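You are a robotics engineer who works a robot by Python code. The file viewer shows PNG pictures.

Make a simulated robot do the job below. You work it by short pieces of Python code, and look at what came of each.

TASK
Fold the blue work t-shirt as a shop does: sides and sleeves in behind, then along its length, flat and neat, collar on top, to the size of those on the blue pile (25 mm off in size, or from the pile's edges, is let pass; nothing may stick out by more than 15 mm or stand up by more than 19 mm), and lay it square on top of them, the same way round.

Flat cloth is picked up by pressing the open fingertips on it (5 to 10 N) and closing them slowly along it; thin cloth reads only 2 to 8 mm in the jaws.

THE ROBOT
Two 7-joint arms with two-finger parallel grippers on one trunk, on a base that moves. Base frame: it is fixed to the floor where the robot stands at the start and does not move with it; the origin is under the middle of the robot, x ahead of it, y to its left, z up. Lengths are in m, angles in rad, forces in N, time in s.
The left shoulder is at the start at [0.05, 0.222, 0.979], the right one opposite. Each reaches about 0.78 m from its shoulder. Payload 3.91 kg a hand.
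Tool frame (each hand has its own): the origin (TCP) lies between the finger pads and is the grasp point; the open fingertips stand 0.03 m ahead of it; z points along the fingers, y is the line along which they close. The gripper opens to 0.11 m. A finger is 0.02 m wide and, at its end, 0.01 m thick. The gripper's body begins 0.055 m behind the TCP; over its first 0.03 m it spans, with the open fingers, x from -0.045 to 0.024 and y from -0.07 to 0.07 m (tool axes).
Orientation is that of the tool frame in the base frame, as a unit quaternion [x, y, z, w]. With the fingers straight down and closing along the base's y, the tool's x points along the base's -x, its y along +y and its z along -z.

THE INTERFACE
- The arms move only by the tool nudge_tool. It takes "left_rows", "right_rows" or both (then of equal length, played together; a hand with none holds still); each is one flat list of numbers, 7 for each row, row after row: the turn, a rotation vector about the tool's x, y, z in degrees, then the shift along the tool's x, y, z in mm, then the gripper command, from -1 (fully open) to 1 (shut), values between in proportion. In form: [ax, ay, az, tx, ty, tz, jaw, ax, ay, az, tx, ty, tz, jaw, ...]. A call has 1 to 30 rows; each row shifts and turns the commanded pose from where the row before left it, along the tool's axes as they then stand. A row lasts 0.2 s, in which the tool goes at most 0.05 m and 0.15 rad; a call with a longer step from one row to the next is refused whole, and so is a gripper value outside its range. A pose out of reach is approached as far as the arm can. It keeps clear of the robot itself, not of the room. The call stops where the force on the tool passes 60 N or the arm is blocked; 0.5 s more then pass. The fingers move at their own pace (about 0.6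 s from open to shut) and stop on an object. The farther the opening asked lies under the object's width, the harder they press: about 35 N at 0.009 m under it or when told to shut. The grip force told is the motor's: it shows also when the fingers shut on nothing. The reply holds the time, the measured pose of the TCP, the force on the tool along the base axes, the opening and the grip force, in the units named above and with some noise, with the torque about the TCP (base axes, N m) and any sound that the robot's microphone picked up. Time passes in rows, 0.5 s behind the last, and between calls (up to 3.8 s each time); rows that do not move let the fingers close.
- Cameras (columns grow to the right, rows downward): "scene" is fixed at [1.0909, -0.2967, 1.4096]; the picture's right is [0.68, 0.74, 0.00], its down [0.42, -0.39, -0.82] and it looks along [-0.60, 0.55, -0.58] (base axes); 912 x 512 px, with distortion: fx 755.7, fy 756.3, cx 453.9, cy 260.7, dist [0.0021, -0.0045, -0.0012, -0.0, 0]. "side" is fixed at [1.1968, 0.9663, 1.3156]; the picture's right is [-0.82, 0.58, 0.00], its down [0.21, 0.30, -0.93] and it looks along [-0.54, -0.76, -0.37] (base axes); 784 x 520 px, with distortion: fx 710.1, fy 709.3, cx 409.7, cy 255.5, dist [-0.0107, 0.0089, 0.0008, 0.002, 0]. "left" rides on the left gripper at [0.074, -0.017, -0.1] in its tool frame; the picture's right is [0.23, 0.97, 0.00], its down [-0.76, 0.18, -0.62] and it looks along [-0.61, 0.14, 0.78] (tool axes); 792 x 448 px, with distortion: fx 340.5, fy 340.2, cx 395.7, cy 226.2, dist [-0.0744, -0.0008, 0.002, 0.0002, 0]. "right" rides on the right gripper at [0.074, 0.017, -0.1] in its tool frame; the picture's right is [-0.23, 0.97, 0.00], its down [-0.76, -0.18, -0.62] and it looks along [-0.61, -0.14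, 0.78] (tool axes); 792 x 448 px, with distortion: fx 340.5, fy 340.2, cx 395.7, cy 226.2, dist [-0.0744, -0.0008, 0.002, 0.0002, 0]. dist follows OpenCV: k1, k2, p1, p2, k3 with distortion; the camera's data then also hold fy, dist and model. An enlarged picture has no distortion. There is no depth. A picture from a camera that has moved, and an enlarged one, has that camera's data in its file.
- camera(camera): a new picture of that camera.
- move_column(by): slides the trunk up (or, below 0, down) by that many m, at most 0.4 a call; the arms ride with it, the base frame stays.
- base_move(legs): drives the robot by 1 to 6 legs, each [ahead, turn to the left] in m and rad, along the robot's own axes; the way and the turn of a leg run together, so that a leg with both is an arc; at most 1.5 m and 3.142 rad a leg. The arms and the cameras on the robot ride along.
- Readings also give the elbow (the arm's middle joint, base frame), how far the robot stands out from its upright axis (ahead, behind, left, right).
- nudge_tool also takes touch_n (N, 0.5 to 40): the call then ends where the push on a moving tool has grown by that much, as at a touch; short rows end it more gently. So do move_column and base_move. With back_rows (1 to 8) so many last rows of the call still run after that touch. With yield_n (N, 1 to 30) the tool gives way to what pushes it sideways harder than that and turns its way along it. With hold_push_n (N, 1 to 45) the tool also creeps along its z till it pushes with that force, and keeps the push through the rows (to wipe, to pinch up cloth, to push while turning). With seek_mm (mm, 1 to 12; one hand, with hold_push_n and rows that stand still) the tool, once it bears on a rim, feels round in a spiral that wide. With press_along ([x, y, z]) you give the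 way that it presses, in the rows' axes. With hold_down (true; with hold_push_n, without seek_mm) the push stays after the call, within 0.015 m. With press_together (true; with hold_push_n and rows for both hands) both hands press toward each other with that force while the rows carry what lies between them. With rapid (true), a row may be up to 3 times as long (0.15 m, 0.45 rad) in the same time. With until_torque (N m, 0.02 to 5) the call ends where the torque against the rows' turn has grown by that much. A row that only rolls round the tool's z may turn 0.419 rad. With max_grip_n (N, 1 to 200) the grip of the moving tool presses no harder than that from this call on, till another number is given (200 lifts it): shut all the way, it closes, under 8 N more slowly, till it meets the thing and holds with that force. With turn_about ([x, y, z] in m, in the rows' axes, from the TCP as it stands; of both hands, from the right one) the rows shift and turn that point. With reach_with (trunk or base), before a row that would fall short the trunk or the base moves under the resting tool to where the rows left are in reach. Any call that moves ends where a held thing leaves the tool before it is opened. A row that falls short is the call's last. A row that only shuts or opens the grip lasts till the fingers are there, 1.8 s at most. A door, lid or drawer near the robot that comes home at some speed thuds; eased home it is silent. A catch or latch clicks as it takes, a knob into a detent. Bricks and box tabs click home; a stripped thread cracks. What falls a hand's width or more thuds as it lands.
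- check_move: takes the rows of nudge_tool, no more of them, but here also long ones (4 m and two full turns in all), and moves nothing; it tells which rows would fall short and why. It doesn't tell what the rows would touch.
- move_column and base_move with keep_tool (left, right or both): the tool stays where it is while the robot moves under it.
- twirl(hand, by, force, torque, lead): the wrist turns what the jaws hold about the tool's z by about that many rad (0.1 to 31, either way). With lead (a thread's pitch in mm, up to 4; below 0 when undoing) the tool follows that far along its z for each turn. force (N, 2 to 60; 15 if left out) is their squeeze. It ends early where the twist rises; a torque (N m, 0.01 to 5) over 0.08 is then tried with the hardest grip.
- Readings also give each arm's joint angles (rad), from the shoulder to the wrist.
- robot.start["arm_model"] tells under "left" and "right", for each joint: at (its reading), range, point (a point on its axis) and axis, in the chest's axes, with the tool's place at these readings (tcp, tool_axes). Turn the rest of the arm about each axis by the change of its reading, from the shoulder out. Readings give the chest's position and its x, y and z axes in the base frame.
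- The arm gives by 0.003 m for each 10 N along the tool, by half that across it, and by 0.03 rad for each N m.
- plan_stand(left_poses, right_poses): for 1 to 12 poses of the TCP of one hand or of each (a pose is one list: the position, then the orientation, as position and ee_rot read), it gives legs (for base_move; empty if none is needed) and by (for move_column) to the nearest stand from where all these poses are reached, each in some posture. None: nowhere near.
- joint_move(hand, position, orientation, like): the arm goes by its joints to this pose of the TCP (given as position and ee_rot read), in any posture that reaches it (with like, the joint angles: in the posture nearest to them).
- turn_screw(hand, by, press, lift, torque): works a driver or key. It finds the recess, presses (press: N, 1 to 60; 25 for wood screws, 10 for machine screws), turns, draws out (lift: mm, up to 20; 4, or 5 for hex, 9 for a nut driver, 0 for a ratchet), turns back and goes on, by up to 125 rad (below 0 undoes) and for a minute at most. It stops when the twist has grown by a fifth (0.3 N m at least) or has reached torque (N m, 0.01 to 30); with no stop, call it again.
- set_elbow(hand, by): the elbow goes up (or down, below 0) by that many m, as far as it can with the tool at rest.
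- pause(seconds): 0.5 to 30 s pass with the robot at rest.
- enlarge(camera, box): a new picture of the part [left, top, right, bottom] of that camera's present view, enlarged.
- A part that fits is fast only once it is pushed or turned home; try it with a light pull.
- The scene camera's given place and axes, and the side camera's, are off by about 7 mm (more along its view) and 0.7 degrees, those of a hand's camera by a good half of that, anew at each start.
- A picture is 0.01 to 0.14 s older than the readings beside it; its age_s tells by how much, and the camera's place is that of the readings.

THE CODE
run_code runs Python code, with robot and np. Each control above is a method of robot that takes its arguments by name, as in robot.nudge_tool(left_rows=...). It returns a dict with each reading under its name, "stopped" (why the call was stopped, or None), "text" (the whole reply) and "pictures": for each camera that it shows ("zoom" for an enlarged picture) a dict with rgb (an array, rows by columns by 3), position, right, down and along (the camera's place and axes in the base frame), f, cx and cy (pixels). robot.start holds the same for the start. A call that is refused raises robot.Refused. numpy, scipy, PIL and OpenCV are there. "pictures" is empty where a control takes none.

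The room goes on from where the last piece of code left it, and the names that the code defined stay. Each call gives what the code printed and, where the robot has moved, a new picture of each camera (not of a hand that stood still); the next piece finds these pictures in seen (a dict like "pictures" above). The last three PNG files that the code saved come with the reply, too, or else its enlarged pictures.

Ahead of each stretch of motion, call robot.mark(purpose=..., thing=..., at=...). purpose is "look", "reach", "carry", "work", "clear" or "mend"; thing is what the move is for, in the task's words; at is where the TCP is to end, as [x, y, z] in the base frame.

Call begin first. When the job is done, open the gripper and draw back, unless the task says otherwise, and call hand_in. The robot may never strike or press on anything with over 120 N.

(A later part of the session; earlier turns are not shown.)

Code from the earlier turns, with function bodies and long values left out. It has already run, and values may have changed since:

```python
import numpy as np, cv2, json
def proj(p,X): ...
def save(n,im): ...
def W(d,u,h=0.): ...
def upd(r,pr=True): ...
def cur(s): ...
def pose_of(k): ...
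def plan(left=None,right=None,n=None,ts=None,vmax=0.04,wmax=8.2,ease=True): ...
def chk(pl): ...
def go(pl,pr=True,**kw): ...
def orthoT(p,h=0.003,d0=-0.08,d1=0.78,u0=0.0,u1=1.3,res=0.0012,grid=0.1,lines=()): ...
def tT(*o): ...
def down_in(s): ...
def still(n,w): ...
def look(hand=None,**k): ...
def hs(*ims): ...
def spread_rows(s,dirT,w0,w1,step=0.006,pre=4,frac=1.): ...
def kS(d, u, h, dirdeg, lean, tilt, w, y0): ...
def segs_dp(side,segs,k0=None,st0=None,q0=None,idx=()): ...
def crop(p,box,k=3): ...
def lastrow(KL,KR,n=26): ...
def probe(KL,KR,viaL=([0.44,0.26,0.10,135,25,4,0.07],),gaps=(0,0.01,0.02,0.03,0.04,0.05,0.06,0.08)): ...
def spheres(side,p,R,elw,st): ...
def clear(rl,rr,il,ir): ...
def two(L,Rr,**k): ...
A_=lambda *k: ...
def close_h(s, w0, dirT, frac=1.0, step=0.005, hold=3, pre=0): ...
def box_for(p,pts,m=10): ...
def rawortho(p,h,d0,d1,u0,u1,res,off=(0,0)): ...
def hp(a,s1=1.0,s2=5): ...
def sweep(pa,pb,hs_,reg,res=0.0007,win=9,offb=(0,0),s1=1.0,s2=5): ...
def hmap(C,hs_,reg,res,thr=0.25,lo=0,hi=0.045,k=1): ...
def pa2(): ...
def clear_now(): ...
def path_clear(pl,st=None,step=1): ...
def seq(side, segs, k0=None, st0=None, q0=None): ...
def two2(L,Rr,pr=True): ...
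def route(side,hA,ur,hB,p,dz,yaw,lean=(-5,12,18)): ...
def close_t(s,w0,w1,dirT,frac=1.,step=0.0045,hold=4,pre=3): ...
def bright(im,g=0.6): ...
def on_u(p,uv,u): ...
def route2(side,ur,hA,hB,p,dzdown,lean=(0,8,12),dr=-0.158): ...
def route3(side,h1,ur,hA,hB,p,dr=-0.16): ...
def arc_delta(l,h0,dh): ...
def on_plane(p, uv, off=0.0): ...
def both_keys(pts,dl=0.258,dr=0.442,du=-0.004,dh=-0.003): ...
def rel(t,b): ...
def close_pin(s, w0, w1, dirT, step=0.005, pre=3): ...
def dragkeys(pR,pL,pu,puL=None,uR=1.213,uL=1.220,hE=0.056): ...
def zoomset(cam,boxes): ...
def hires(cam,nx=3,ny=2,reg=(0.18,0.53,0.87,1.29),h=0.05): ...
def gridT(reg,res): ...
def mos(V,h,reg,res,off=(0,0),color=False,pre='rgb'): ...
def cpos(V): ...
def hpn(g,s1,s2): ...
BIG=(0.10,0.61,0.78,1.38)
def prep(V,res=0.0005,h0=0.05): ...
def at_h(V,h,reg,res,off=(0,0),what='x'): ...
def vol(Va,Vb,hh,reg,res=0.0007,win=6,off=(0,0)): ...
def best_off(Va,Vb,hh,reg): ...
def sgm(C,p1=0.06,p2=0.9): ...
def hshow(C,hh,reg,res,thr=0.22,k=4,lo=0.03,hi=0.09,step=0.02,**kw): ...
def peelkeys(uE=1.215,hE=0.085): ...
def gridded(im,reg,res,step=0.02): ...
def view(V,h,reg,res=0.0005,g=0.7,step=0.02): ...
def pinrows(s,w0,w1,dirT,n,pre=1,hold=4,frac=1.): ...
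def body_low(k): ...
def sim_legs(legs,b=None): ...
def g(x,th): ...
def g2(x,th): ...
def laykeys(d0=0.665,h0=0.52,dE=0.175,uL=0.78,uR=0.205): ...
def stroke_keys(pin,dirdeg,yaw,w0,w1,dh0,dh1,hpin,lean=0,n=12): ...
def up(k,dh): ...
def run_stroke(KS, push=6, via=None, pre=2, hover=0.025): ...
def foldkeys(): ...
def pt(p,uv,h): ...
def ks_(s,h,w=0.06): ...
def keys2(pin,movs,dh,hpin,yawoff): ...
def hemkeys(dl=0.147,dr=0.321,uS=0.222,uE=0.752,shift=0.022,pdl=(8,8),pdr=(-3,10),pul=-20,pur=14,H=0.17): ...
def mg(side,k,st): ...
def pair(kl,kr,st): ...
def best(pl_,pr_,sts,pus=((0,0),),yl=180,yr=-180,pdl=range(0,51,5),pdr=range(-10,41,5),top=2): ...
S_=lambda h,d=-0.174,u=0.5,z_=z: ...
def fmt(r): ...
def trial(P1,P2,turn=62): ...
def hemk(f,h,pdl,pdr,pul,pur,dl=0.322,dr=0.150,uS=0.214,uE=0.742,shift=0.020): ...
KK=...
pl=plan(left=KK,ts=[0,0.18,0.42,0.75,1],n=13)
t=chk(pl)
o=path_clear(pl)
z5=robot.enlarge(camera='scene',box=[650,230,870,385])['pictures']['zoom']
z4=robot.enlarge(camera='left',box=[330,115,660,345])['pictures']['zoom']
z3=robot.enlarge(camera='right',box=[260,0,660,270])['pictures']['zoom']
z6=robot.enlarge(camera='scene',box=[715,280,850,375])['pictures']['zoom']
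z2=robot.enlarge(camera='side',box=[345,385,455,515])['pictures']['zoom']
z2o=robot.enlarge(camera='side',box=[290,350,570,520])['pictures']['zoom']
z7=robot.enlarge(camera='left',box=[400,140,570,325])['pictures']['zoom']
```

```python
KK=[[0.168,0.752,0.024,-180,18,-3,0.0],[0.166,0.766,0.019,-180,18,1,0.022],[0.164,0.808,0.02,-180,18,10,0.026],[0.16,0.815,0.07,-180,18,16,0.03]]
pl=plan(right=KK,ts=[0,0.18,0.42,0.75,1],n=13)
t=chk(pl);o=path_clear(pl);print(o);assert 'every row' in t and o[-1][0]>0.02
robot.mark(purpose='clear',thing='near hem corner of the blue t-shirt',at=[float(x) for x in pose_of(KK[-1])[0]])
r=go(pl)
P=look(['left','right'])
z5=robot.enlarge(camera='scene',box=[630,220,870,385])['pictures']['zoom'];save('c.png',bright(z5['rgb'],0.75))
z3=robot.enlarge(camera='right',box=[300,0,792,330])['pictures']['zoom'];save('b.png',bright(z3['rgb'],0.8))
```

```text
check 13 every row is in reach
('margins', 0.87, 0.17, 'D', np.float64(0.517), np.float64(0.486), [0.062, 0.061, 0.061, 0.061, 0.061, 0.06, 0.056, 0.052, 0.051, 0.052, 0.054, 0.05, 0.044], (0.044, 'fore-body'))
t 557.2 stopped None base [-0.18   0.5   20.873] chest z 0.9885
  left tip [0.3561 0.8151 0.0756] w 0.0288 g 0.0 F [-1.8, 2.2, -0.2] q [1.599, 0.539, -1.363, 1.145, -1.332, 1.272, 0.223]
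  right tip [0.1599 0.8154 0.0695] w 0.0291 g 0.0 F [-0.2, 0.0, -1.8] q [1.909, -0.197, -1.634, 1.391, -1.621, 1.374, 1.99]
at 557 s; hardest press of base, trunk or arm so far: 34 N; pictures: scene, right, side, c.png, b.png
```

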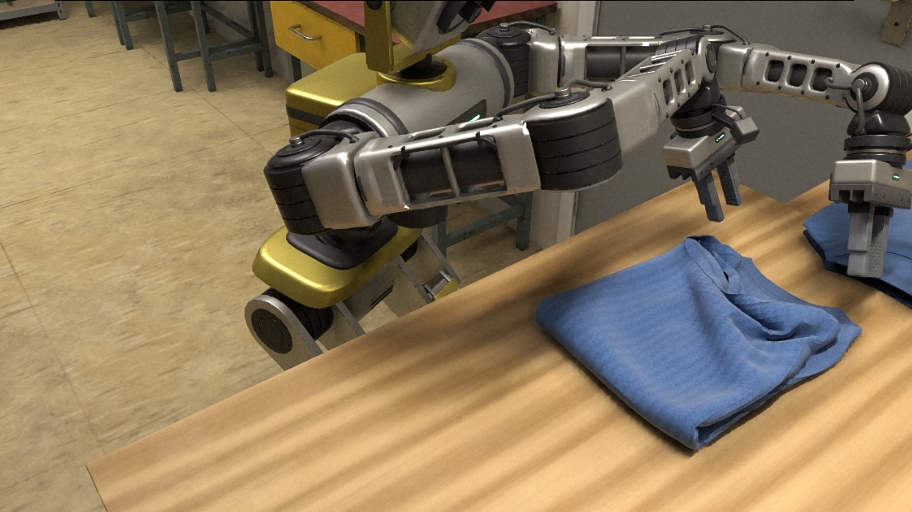

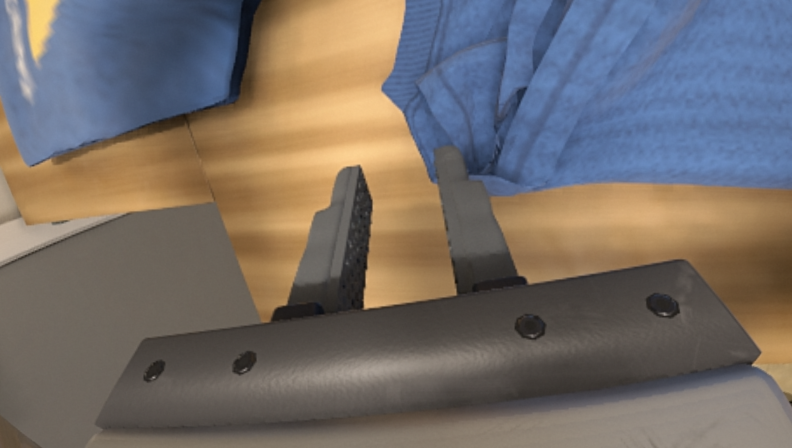

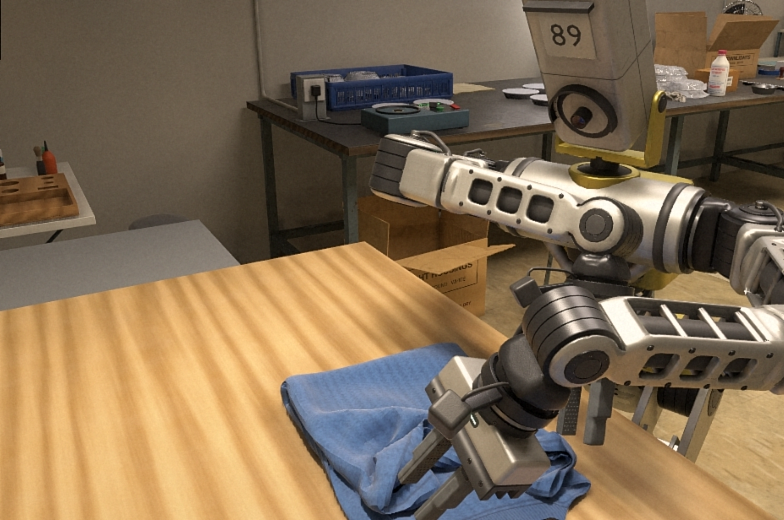

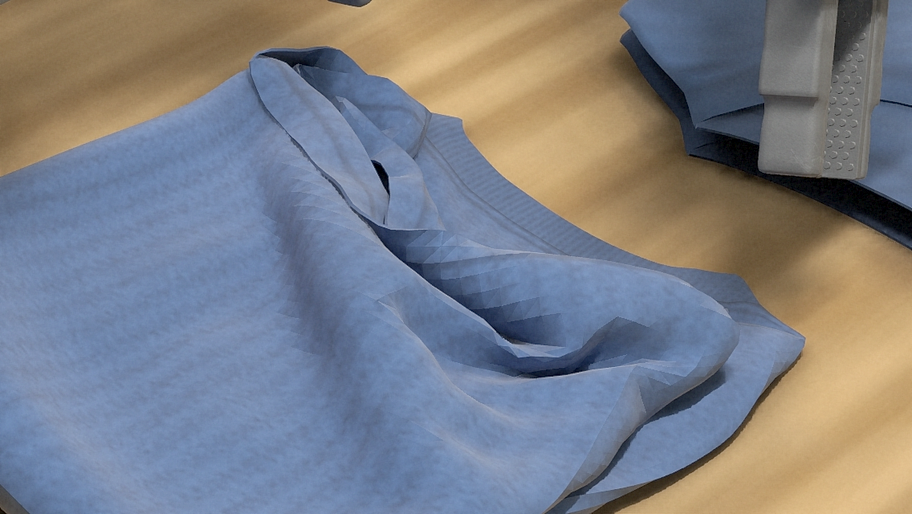

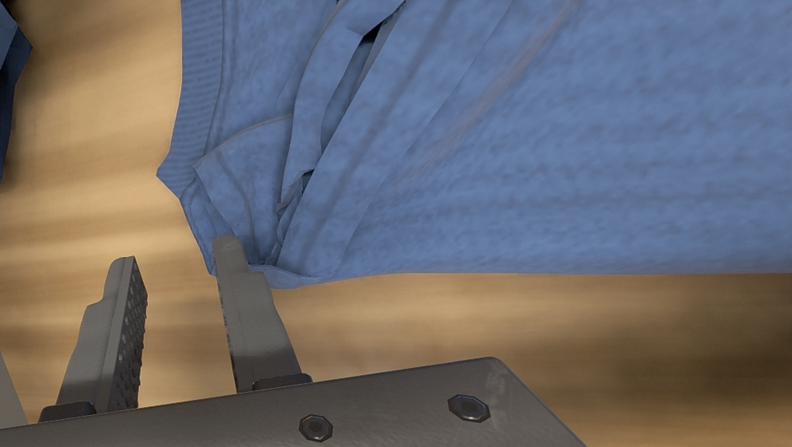

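```python
BIG_PILE=BIG;BIG_TAB=(0.03,0.50,0.38,0.95);BIG=BIG_TAB
def hires2(cam,reg,h=0.02,nx=3,ny=2):
    p=robot.camera(camera=cam)['pictures'][cam];Hh,Ww=p['rgb'].shape[:2]
    g=np.array([W(d,u,h) for d in np.linspace(reg[0],reg[1],25) for u in np.linspace(reg[2],reg[3],25)]);uv=proj(p,g)
    k=(uv[:,0]>0)&(uv[:,0]<Ww)&(uv[:,1]>0)&(uv[:,1]<(360 if cam in('left','right') else Hh));uv=uv[k]
    x0,y0=np.maximum(uv.min(0)-10,0);x1,y1=np.minimum(uv.max(0)+10,[Ww,Hh]);out=[]
    xs=np.linspace(x0,x1,nx+1);ys=np.linspace(y0,y1,ny+1)
    for i in range(nx):
        for j in range(ny):
            b=[max(0,int(xs[i]-12)),max(0,int(ys[j]-12)),min(Ww,int(xs[i+1]+12)),min(Hh,int(ys[j+1]+12))]
            out.append(robot.enlarge(camera=cam,box=b)['pictures']['zoom'])
    return dict(base=p,z=out)
reg=(0.08,0.42,0.45,0.86)
VV={c:hires2(c,reg) for c in['scene','side','left','right']}
for V in VV.values(): prep(V,h0=0.02)
hh=np.arange(0,0.066,0.001);ims=[]
for a,b in(('scene','right'),('scene','left')):
    off,sc=best_off(VV[a],VV[b],hh[::2],reg);C=vol(VV[a],VV[b],hh,reg,off=off);im,Hm,S=hshow(C,hh,reg,0.0007,lo=0,hi=0.06);ims.append(im);print(a,b,off,sc)
save('a.png',ims[0]);save('b.png',ims[1]);save('c.png',view(VV['scene'],0.02,reg))
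```

```text
scene right [0.00260169 0.00149372] [1 1 2 2 2 2 2 2 2 2 2 2 2 2 2 2 2]
scene left [0.00144167 0.00041421] [2 2 2 2 2 2 3 2 2 2 2 2 2 2 2 2 2]
at 557 s; hardest press of base, trunk or arm so far: 34 N; pictures: a.png, b.png, c.png
```

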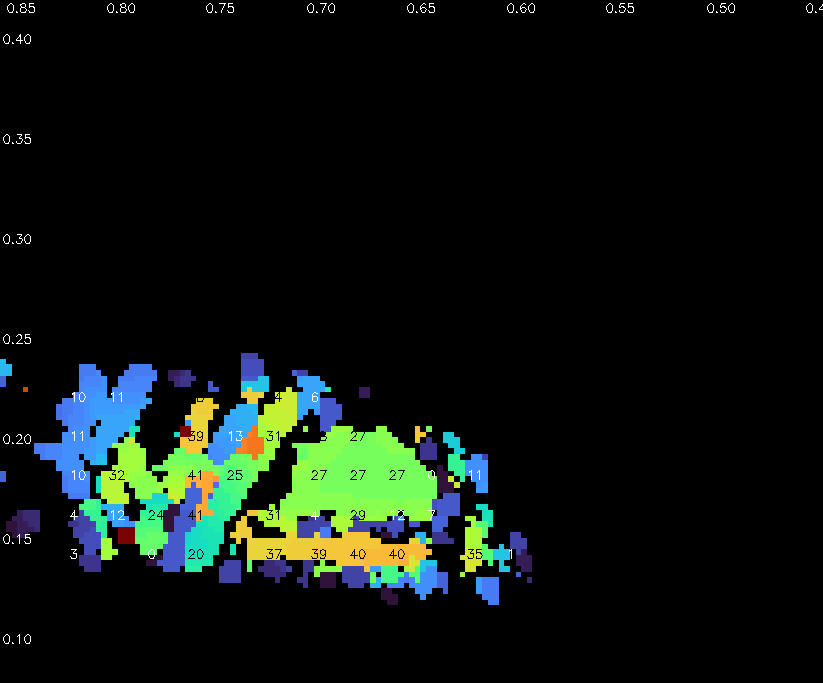

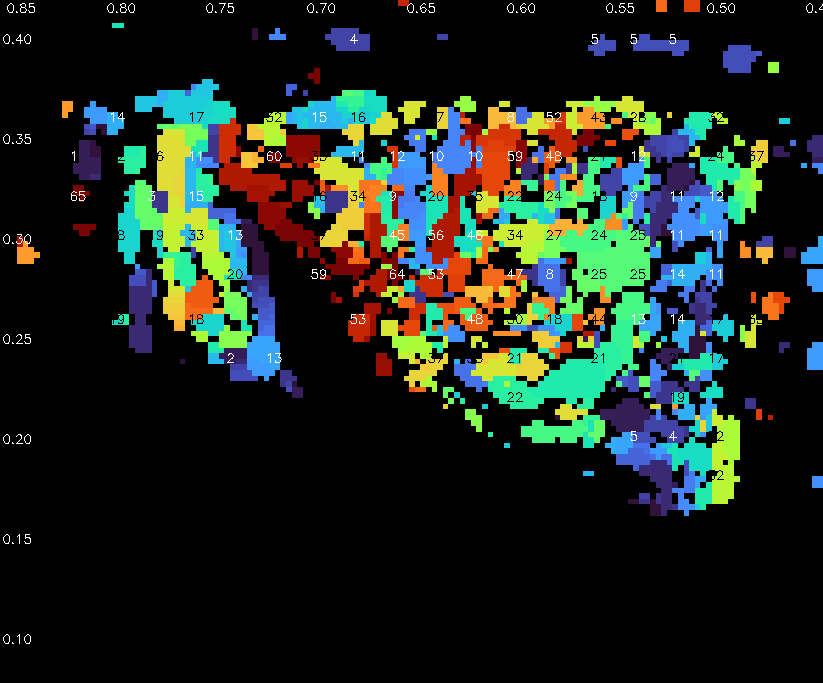

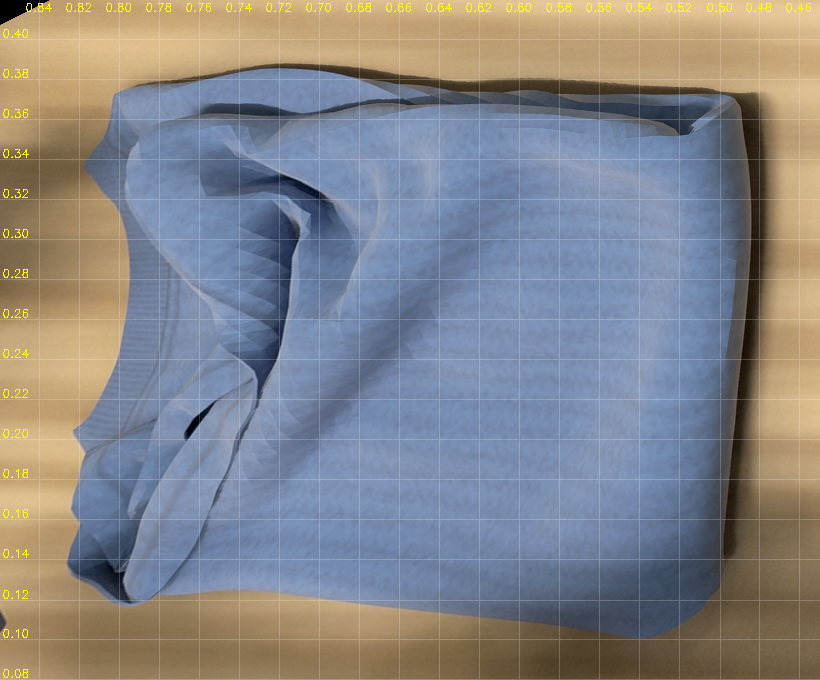

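```python
KR=[0.245,0.525,0.012,-270,0,18,0.11];KL=[0.265,0.615,0.03,270,0,-15,0.075]
pl=plan(right=[[0.18,0.72,0.095,-205,12,18,0.06],[0.235,0.56,0.07,-255,3,18,0.10],up(KR,0.03),KR],left=[[0.345,0.82,0.09,200,20,-24,0.04],[0.30,0.72,0.095,245,8,-20,0.065],up(KL,0.04),KL],ts=[0,0.27,0.62,0.84,1])
t=chk(pl);o=path_clear(pl);print(o);assert 'every row' in t and o[-1][0]>0.02
robot.mark(purpose='work',thing='smooth the hem of the blue t-shirt forward',at=[float(x) for x in pose_of([0.265,0.81,0.016,270,0,-5,0])[0]])
r=go(pl)
r=robot.nudge_tool(right_rows=still(4,0.11),hold_push_n=10,press_along=[float(x) for x in down_in('right')],hold_down=True);upd(r);print(clear_now())
P=look(['left','right'])
```

```text
check 27 every row is in reach
('margins', 0.57, 0.11, 'D', np.float64(0.526), np.float64(0.472), [0.047, 0.052, 0.059, 0.068, 0.078, 0.089, 0.101, 0.105, 0.108, 0.111, 0.114, 0.118, 0.122, 0.126, 0.127, 0.126, 0.117, 0.102, 0.086, 0.073, 0.066, 0.066, 0.065, 0.065, 0.065, 0.064, 0.064], (0.047, 'fore-body'))
t 563.1 stopped None base [-0.18   0.5   20.873] chest z 0.9873
  left tip [0.2642 0.6154 0.0295] w 0.0744 g 0.1 F [-0.9, 1.0, 0.4] q [1.758, 0.19, -1.651, 1.367, -1.201, 1.379, 2.347]
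  right tip [0.2454 0.5246 0.0134] w 0.1082 g 0.0 F [0.6, 0.8, 3.2] q [2.155, 0.831, -2.138, 2.073, -1.232, 0.99, 3.005]
t 564.1 stopped None base [-0.18   0.5   20.873] chest z 0.9874
  left tip [0.2641 0.6153 0.0298] w 0.0744 g 0.0 F [-0.8, 1.0, 0.4] q [1.758, 0.19, -1.651, 1.367, -1.201, 1.379, 2.347]
  right tip [0.2453 0.5252 0.0107] w 0.1082 g 0.7 F [-0.7, -0.4, 8.4] q [2.149, 0.829, -2.14, 2.073, -1.241, 0.981, 3.011]
[(0.063, 'body-body'), (0.072, 'fing-fing'), (0.076, 'body-flange'), (0.083, 'flange-body'), (0.084, 'fing-body')]
at 564 s; hardest press of base, trunk or arm so far: 34 N; pictures: scene, right, left, side
```

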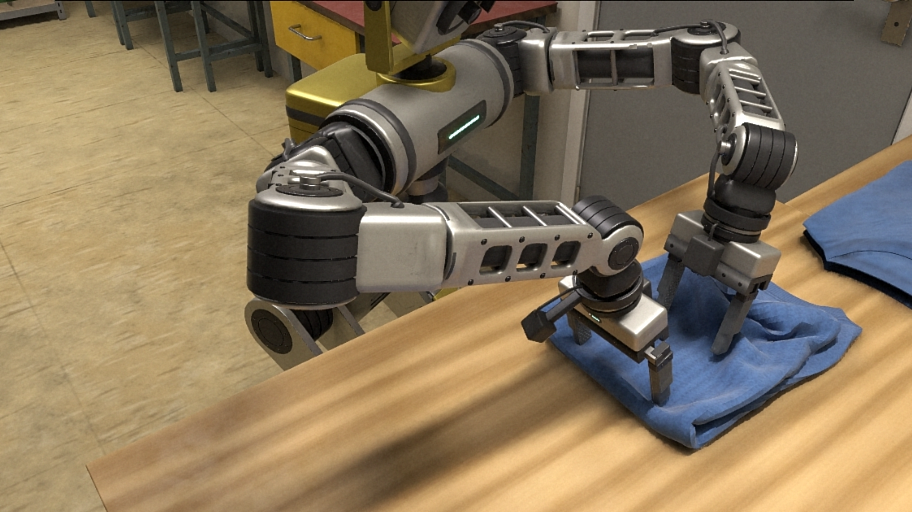

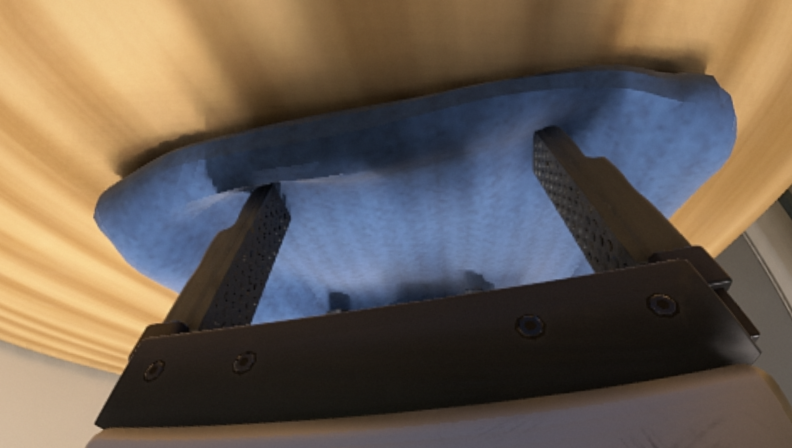

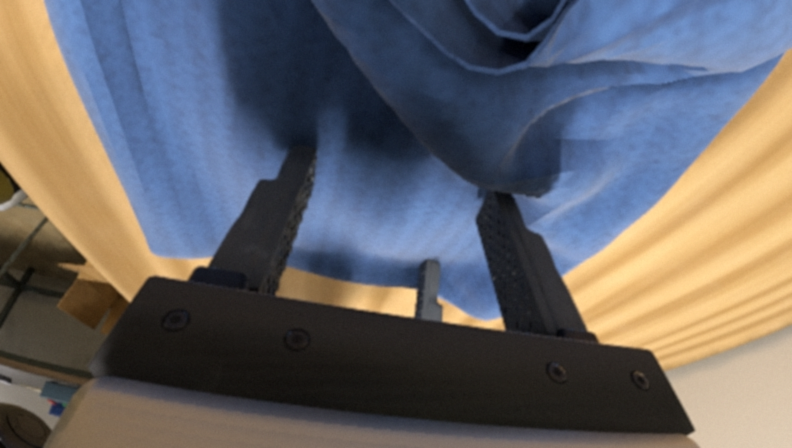

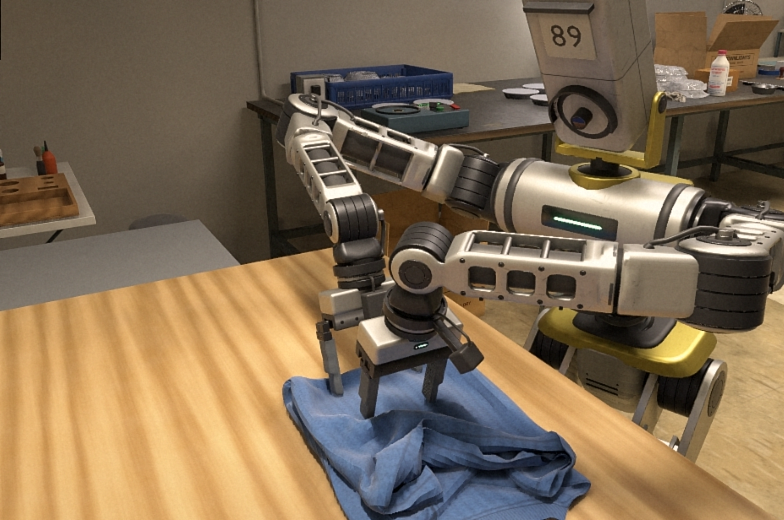

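```python
KK=[[0.265,0.63,0.019,270,0,-14,0.075],[0.268,0.68,0.0185,270,2,-11,0.08],[0.273,0.735,0.018,270,2,-8,0.09]]
pl=plan(left=KK,ts=[0,0.2,0.6,1],n=13)
for k in pl['keys']['left']: pass
t=chk(pl);assert 'every row' in t
r=go(pl)
P=look(['left'])
z5=robot.enlarge(camera='scene',box=[630,220,880,420])['pictures']['zoom'];save('c.png',bright(z5['rgb'],0.75))
z2=robot.enlarge(camera='side',box=[280,350,610,520])['pictures']['zoom'];save('b.png',bright(z2['rgb'],0.75))
```

```text
check 13 every row is in reach
t 567.2 stopped None base [-0.18   0.5   20.873] chest z 0.9873
  left tip [0.2716 0.7347 0.0179] w 0.0899 g 0.0 F [-1.3, 0.5, 1.4] q [1.766, 0.386, -1.709, 1.368, -1.276, 1.438, 2.164]
  right tip [0.2452 0.5253 0.0105] w 0.1082 g 0.3 F [-0.4, -0.1, 8.9] q [2.149, 0.829, -2.14, 2.075, -1.243, 0.981, 3.009]
at 568 s; hardest press of base, trunk or arm so far: 34 N; pictures: scene, left, side, c.png, b.png
```

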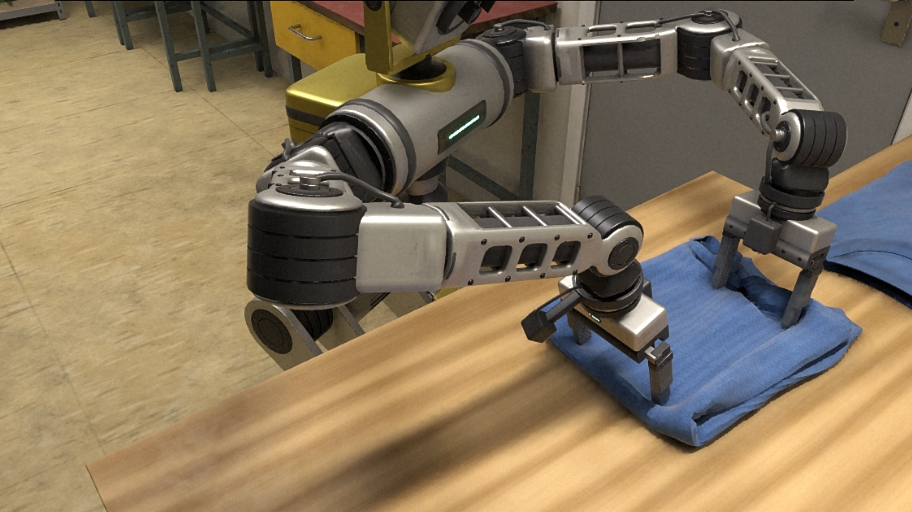

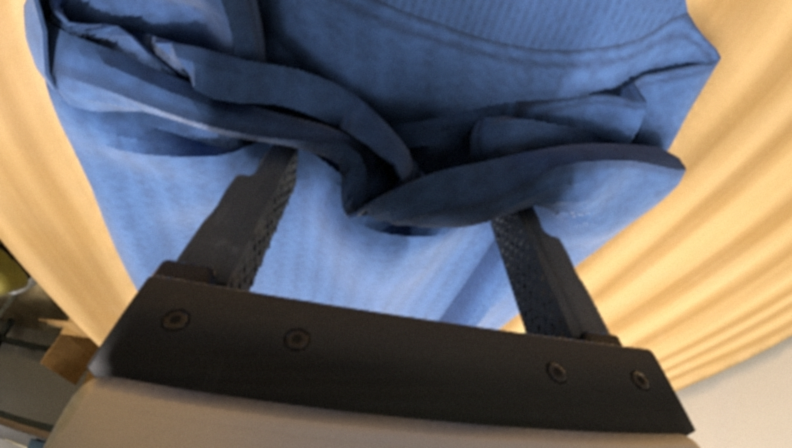

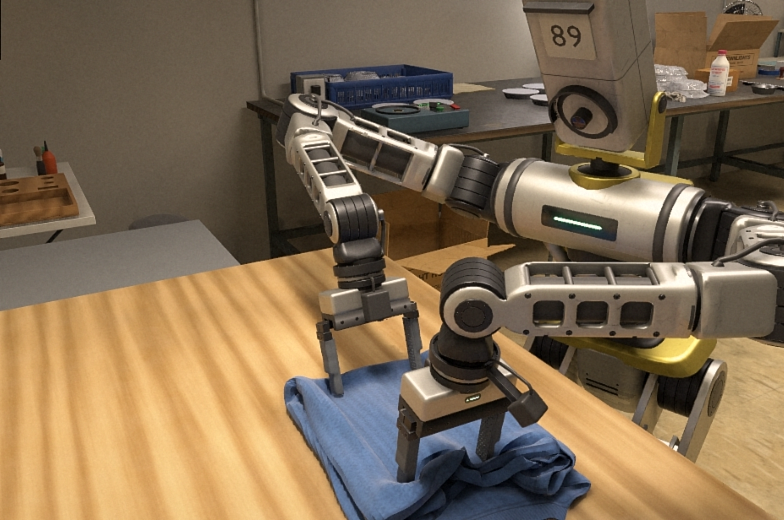

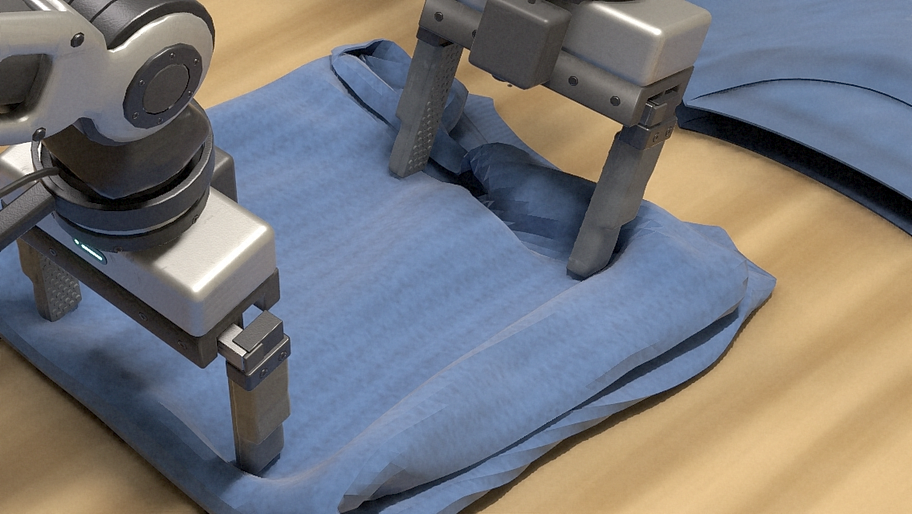

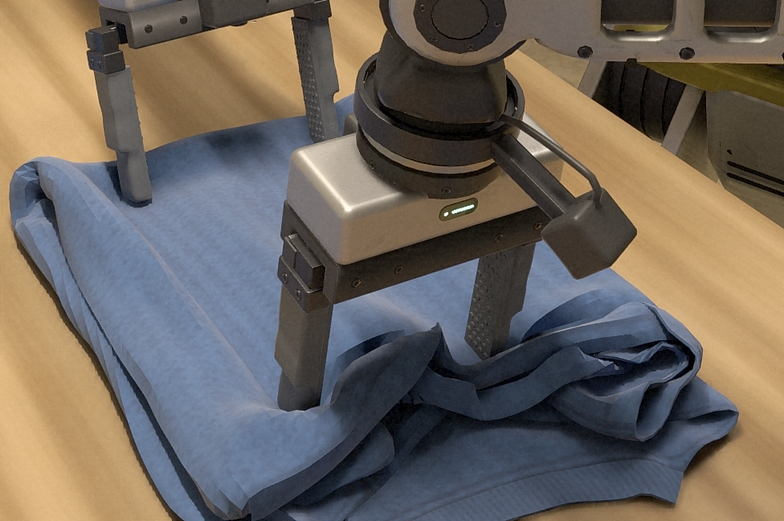

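```python
KK=[[0.276,0.775,0.0165,270,2,-6,0.102],[0.278,0.818,0.0145,270,2,-5,0.11],[0.278,0.828,0.06,270,2,-8,0.11]]
pl=plan(left=KK,ts=[0,0.35,0.75,1],n=12)
t=chk(pl);assert 'every row' in t
r=go(pl)
P=look(['left'])
z5=robot.enlarge(camera='scene',box=[630,220,880,420])['pictures']['zoom'];save('c.png',bright(z5['rgb'],0.75))
z2=robot.enlarge(camera='side',box=[280,350,610,520])['pictures']['zoom'];save('b.png',bright(z2['rgb'],0.75))
reg=(0.08,0.42,0.62,0.88)
save('a.png',hs(*[gridded(bright(orthoT(p,0.018,*reg,res=0.0005,grid=0),0.75),reg,0.0005,0.02) for p in [P['left'],z5]]))
```

```text
check 12 every row is in reach
t 570.3 stopped None base [-0.18   0.5   20.873] chest z 0.9873
  left tip [0.2779 0.8277 0.061 ] w 0.1088 g 0.1 F [-0.9, 1.5, -1.4] q [1.82, 0.487, -1.688, 1.203, -1.255, 1.574, 1.923]
  right tip [0.2453 0.5252 0.0105] w 0.1082 g 0.2 F [-0.7, -0.3, 8.8] q [2.149, 0.829, -2.14, 2.075, -1.243, 0.981, 3.009]
at 570 s; hardest press of base, trunk or arm so far: 34 N; pictures: scene, left, side, c.png, b.png, a.png
```

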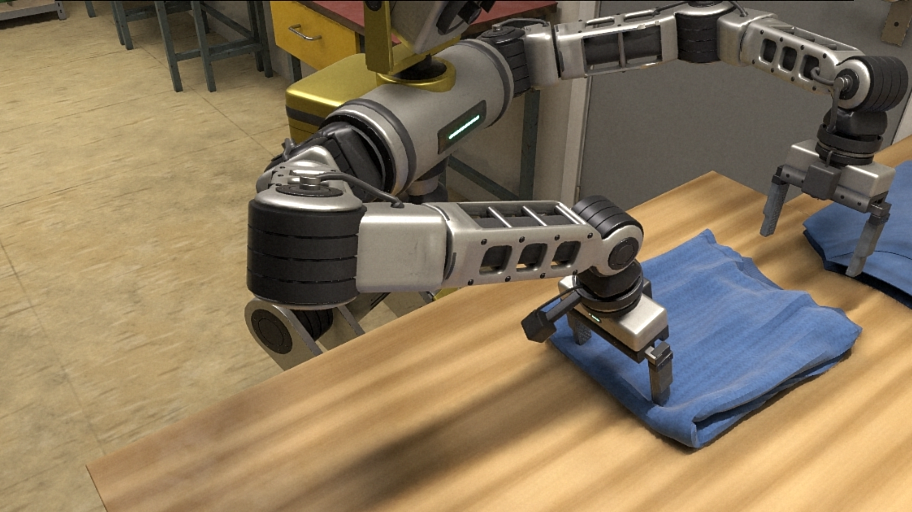

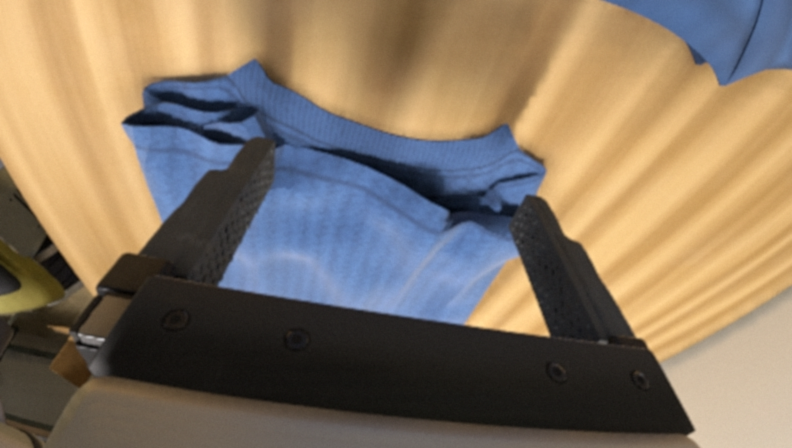

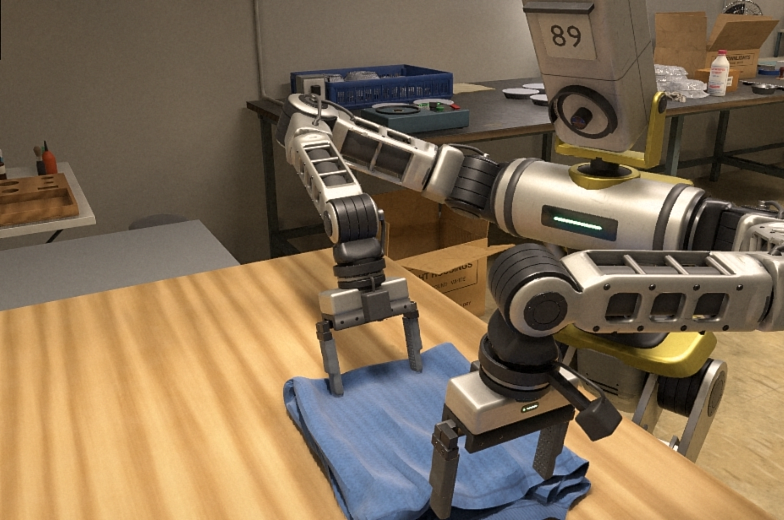

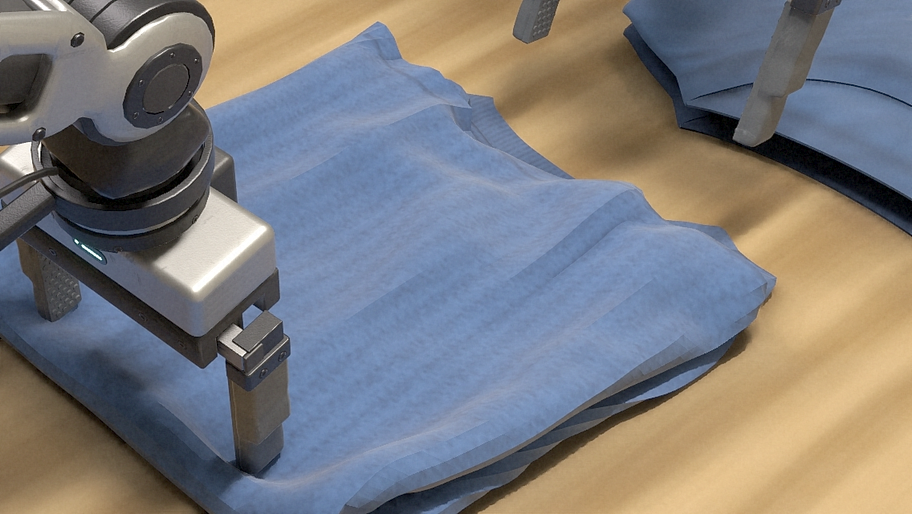

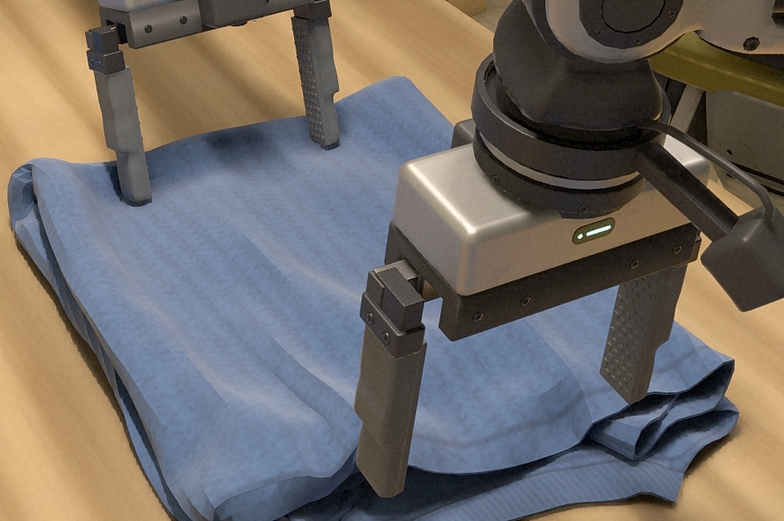

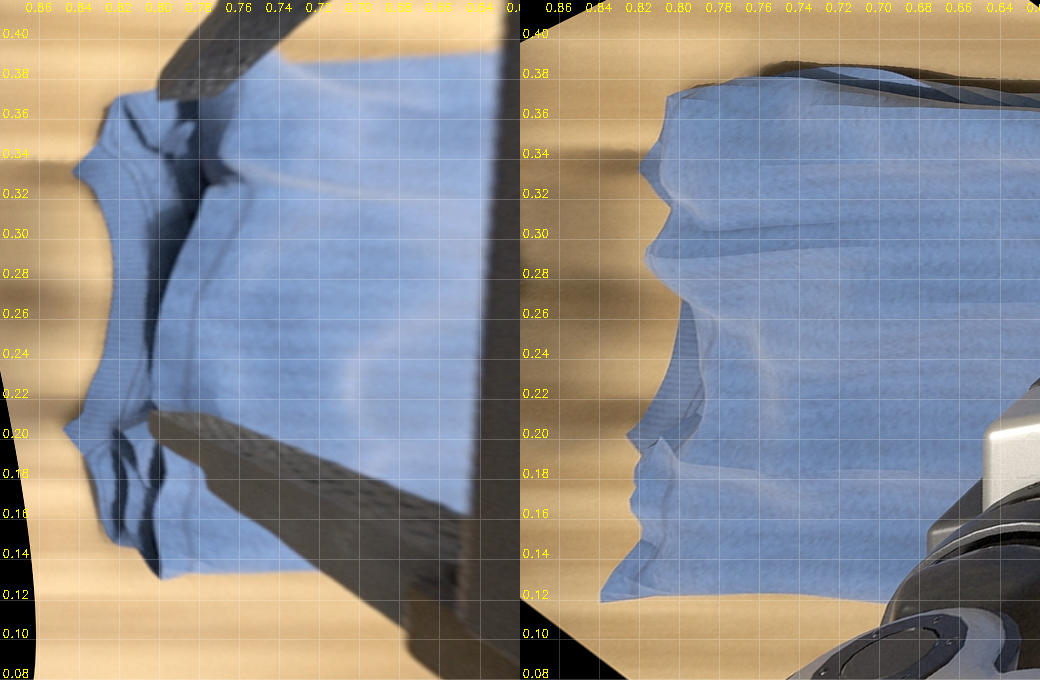

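```python
P=look(['left','right'])
reg=(0.08,0.42,0.44,0.66)
save('a.png',hs(*[gridded(bright(orthoT(P[c],0.012,*reg,res=0.0005,grid=0),0.7),reg,0.0005,0.02) for c in ['right','side','scene']]))
z2=robot.enlarge(camera='side',box=[275,355,385,520])['pictures']['zoom'];z5=robot.enlarge(camera='scene',box=[660,300,870,460])['pictures']['zoom']
save('b.png',bright(z2['rgb'],0.7));save('c.png',bright(z5['rgb'],0.7))
```

```text
at 570 s; hardest press of base, trunk or arm so far: 34 N; pictures: a.png, b.png, c.png
```

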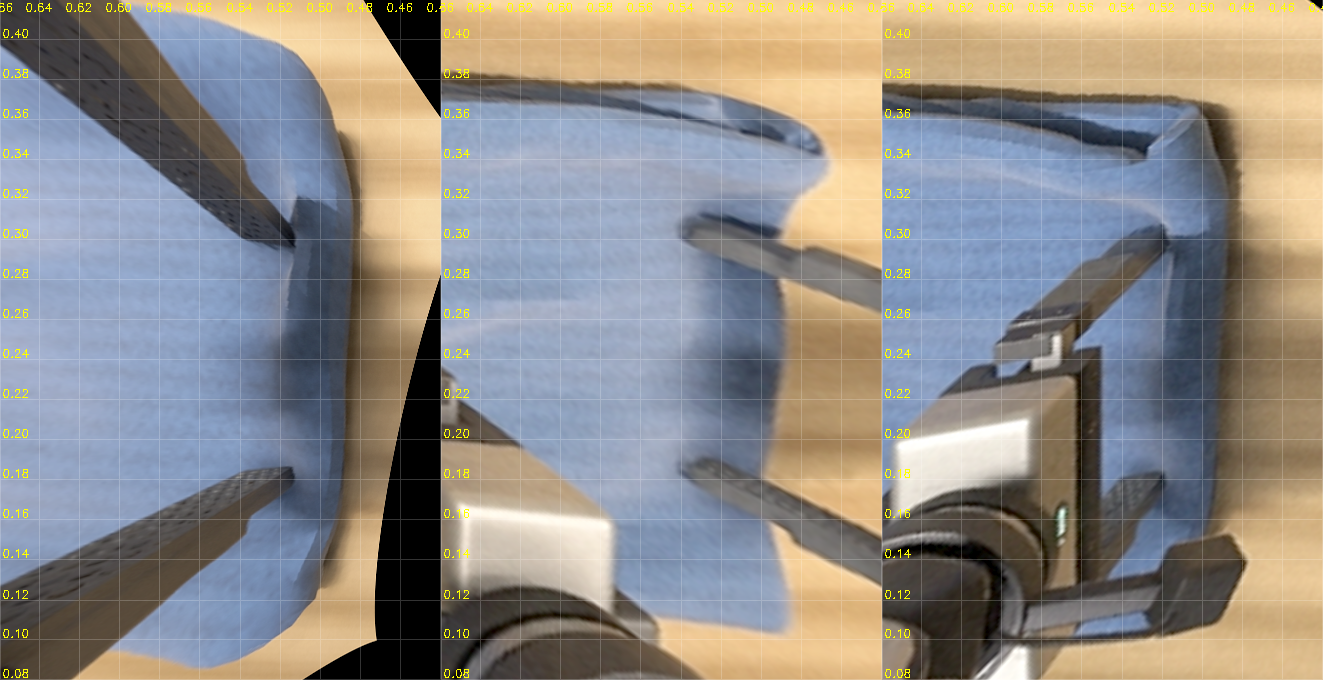

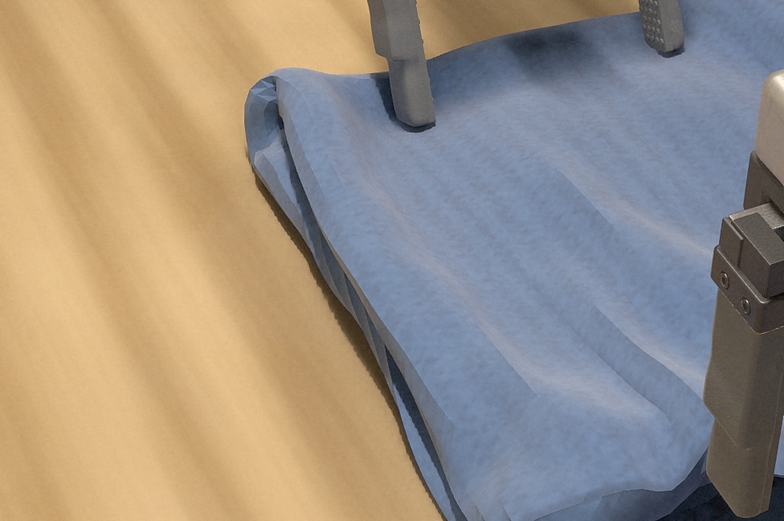

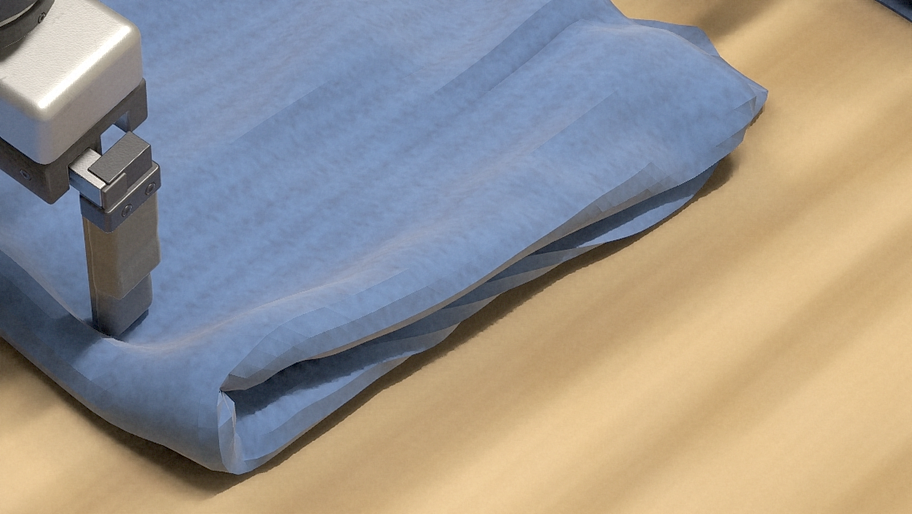

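```python
def spread(c,yaw,pd,pu,w0=0.014,w1=0.11,n=7,h=0.012): return [[c[0],c[1],h,yaw,pd,pu,w] for w in np.linspace(w0,w1,n+1)]
KR=spread((0.305,0.497),-270,0,5,h=0.011);KL=spread((0.377,0.712),180,10,0,h=0.014)
viaL=[[0.32,0.78,0.075,225,8,-5,0.05]];viaR=[[0.25,0.52,0.05,-268,0,15,0.09]]
arg={'left':viaL+[up(KL[0],0.04),KL[0]],'right':viaR+[up(KR[0],0.04),KR[0]]}
pl=plan(**arg,ts=[0,0.36,0.72,1]);t=chk(pl);o=path_clear(pl);print(o)
```

```text
check 27 every row is in reach
('margins', 0.39, 0.16, 'D', np.float64(0.558), np.float64(0.405), [0.261, 0.256, 0.25, 0.243, 0.236, 0.227, 0.219, 0.209, 0.199, 0.189, 0.179, 0.166, 0.151, 0.136, 0.123, 0.113, 0.106, 0.103, 0.103, 0.103, 0.103, 0.103, 0.103, 0.103, 0.103, 0.103, 0.103], (0.103, 'body-body'))
at 570 s; hardest press of base, trunk or arm so far: 34 N; pictures: scene, side
```

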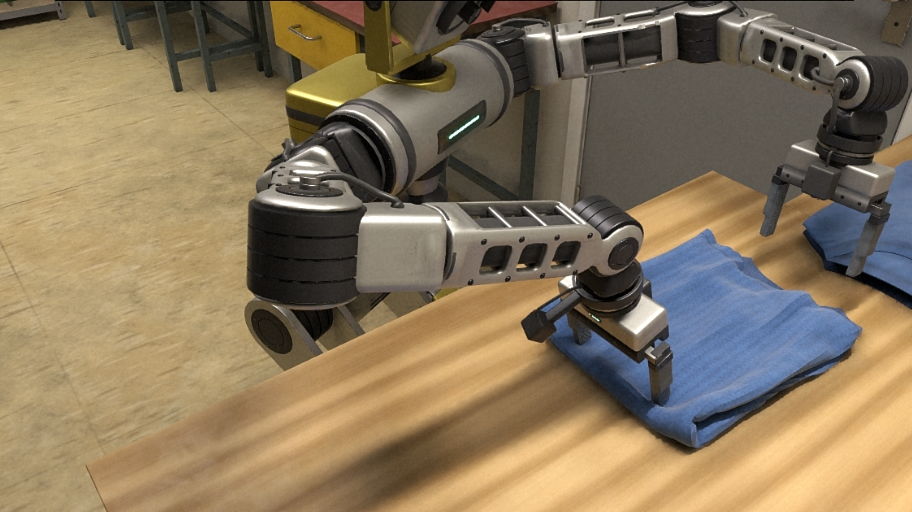

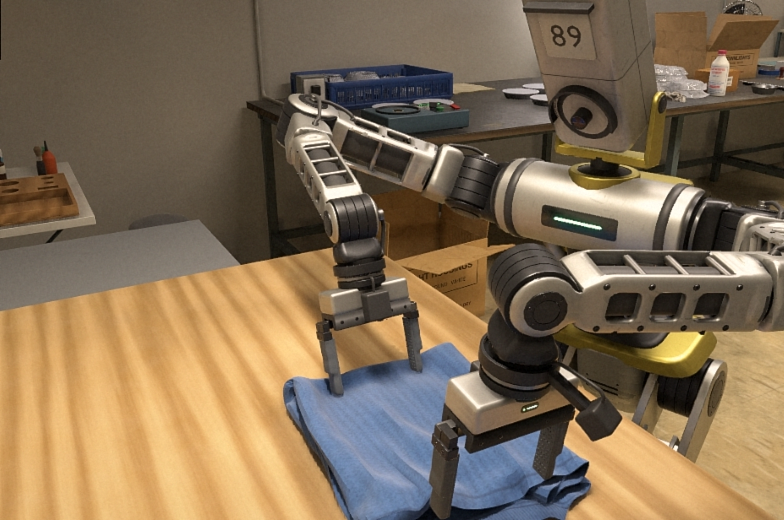

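```python
robot.mark(purpose='work',thing='press the folds of the blue t-shirt flat',at=[float(x) for x in pose_of(KR[-1])[0]])
r=run_stroke({'left':KL,'right':KR},push=9,via={'left':viaL,'right':viaR},hover=0.04)
P=look(['left','right'])
z2=robot.enlarge(camera='side',box=[265,355,485,520])['pictures']['zoom'];z5=robot.enlarge(camera='scene',box=[620,280,880,470])['pictures']['zoom']
save('b.png',bright(z2['rgb'],0.7));save('c.png',bright(z5['rgb'],0.7))
```

```text
t 579.8 stopped None base [-0.18   0.5   20.873] chest z 0.9888
  left tip [0.3796 0.71   0.0074] w 0.1088 g 0.0 F [0.5, -1.1, 10.0] q [1.684, 0.019, -1.672, 0.845, -1.504, 1.405, 0.457]
  right tip [0.304  0.4973 0.0061] w 0.1094 g 0.2 F [-4.4, 0.9, 8.3] q [2.115, 0.71, -2.168, 1.81, -1.189, 1.19, 2.854]
at 580 s; hardest press of base, trunk or arm so far: 34 N; pictures: scene, right, left, side, b.png, c.png
```

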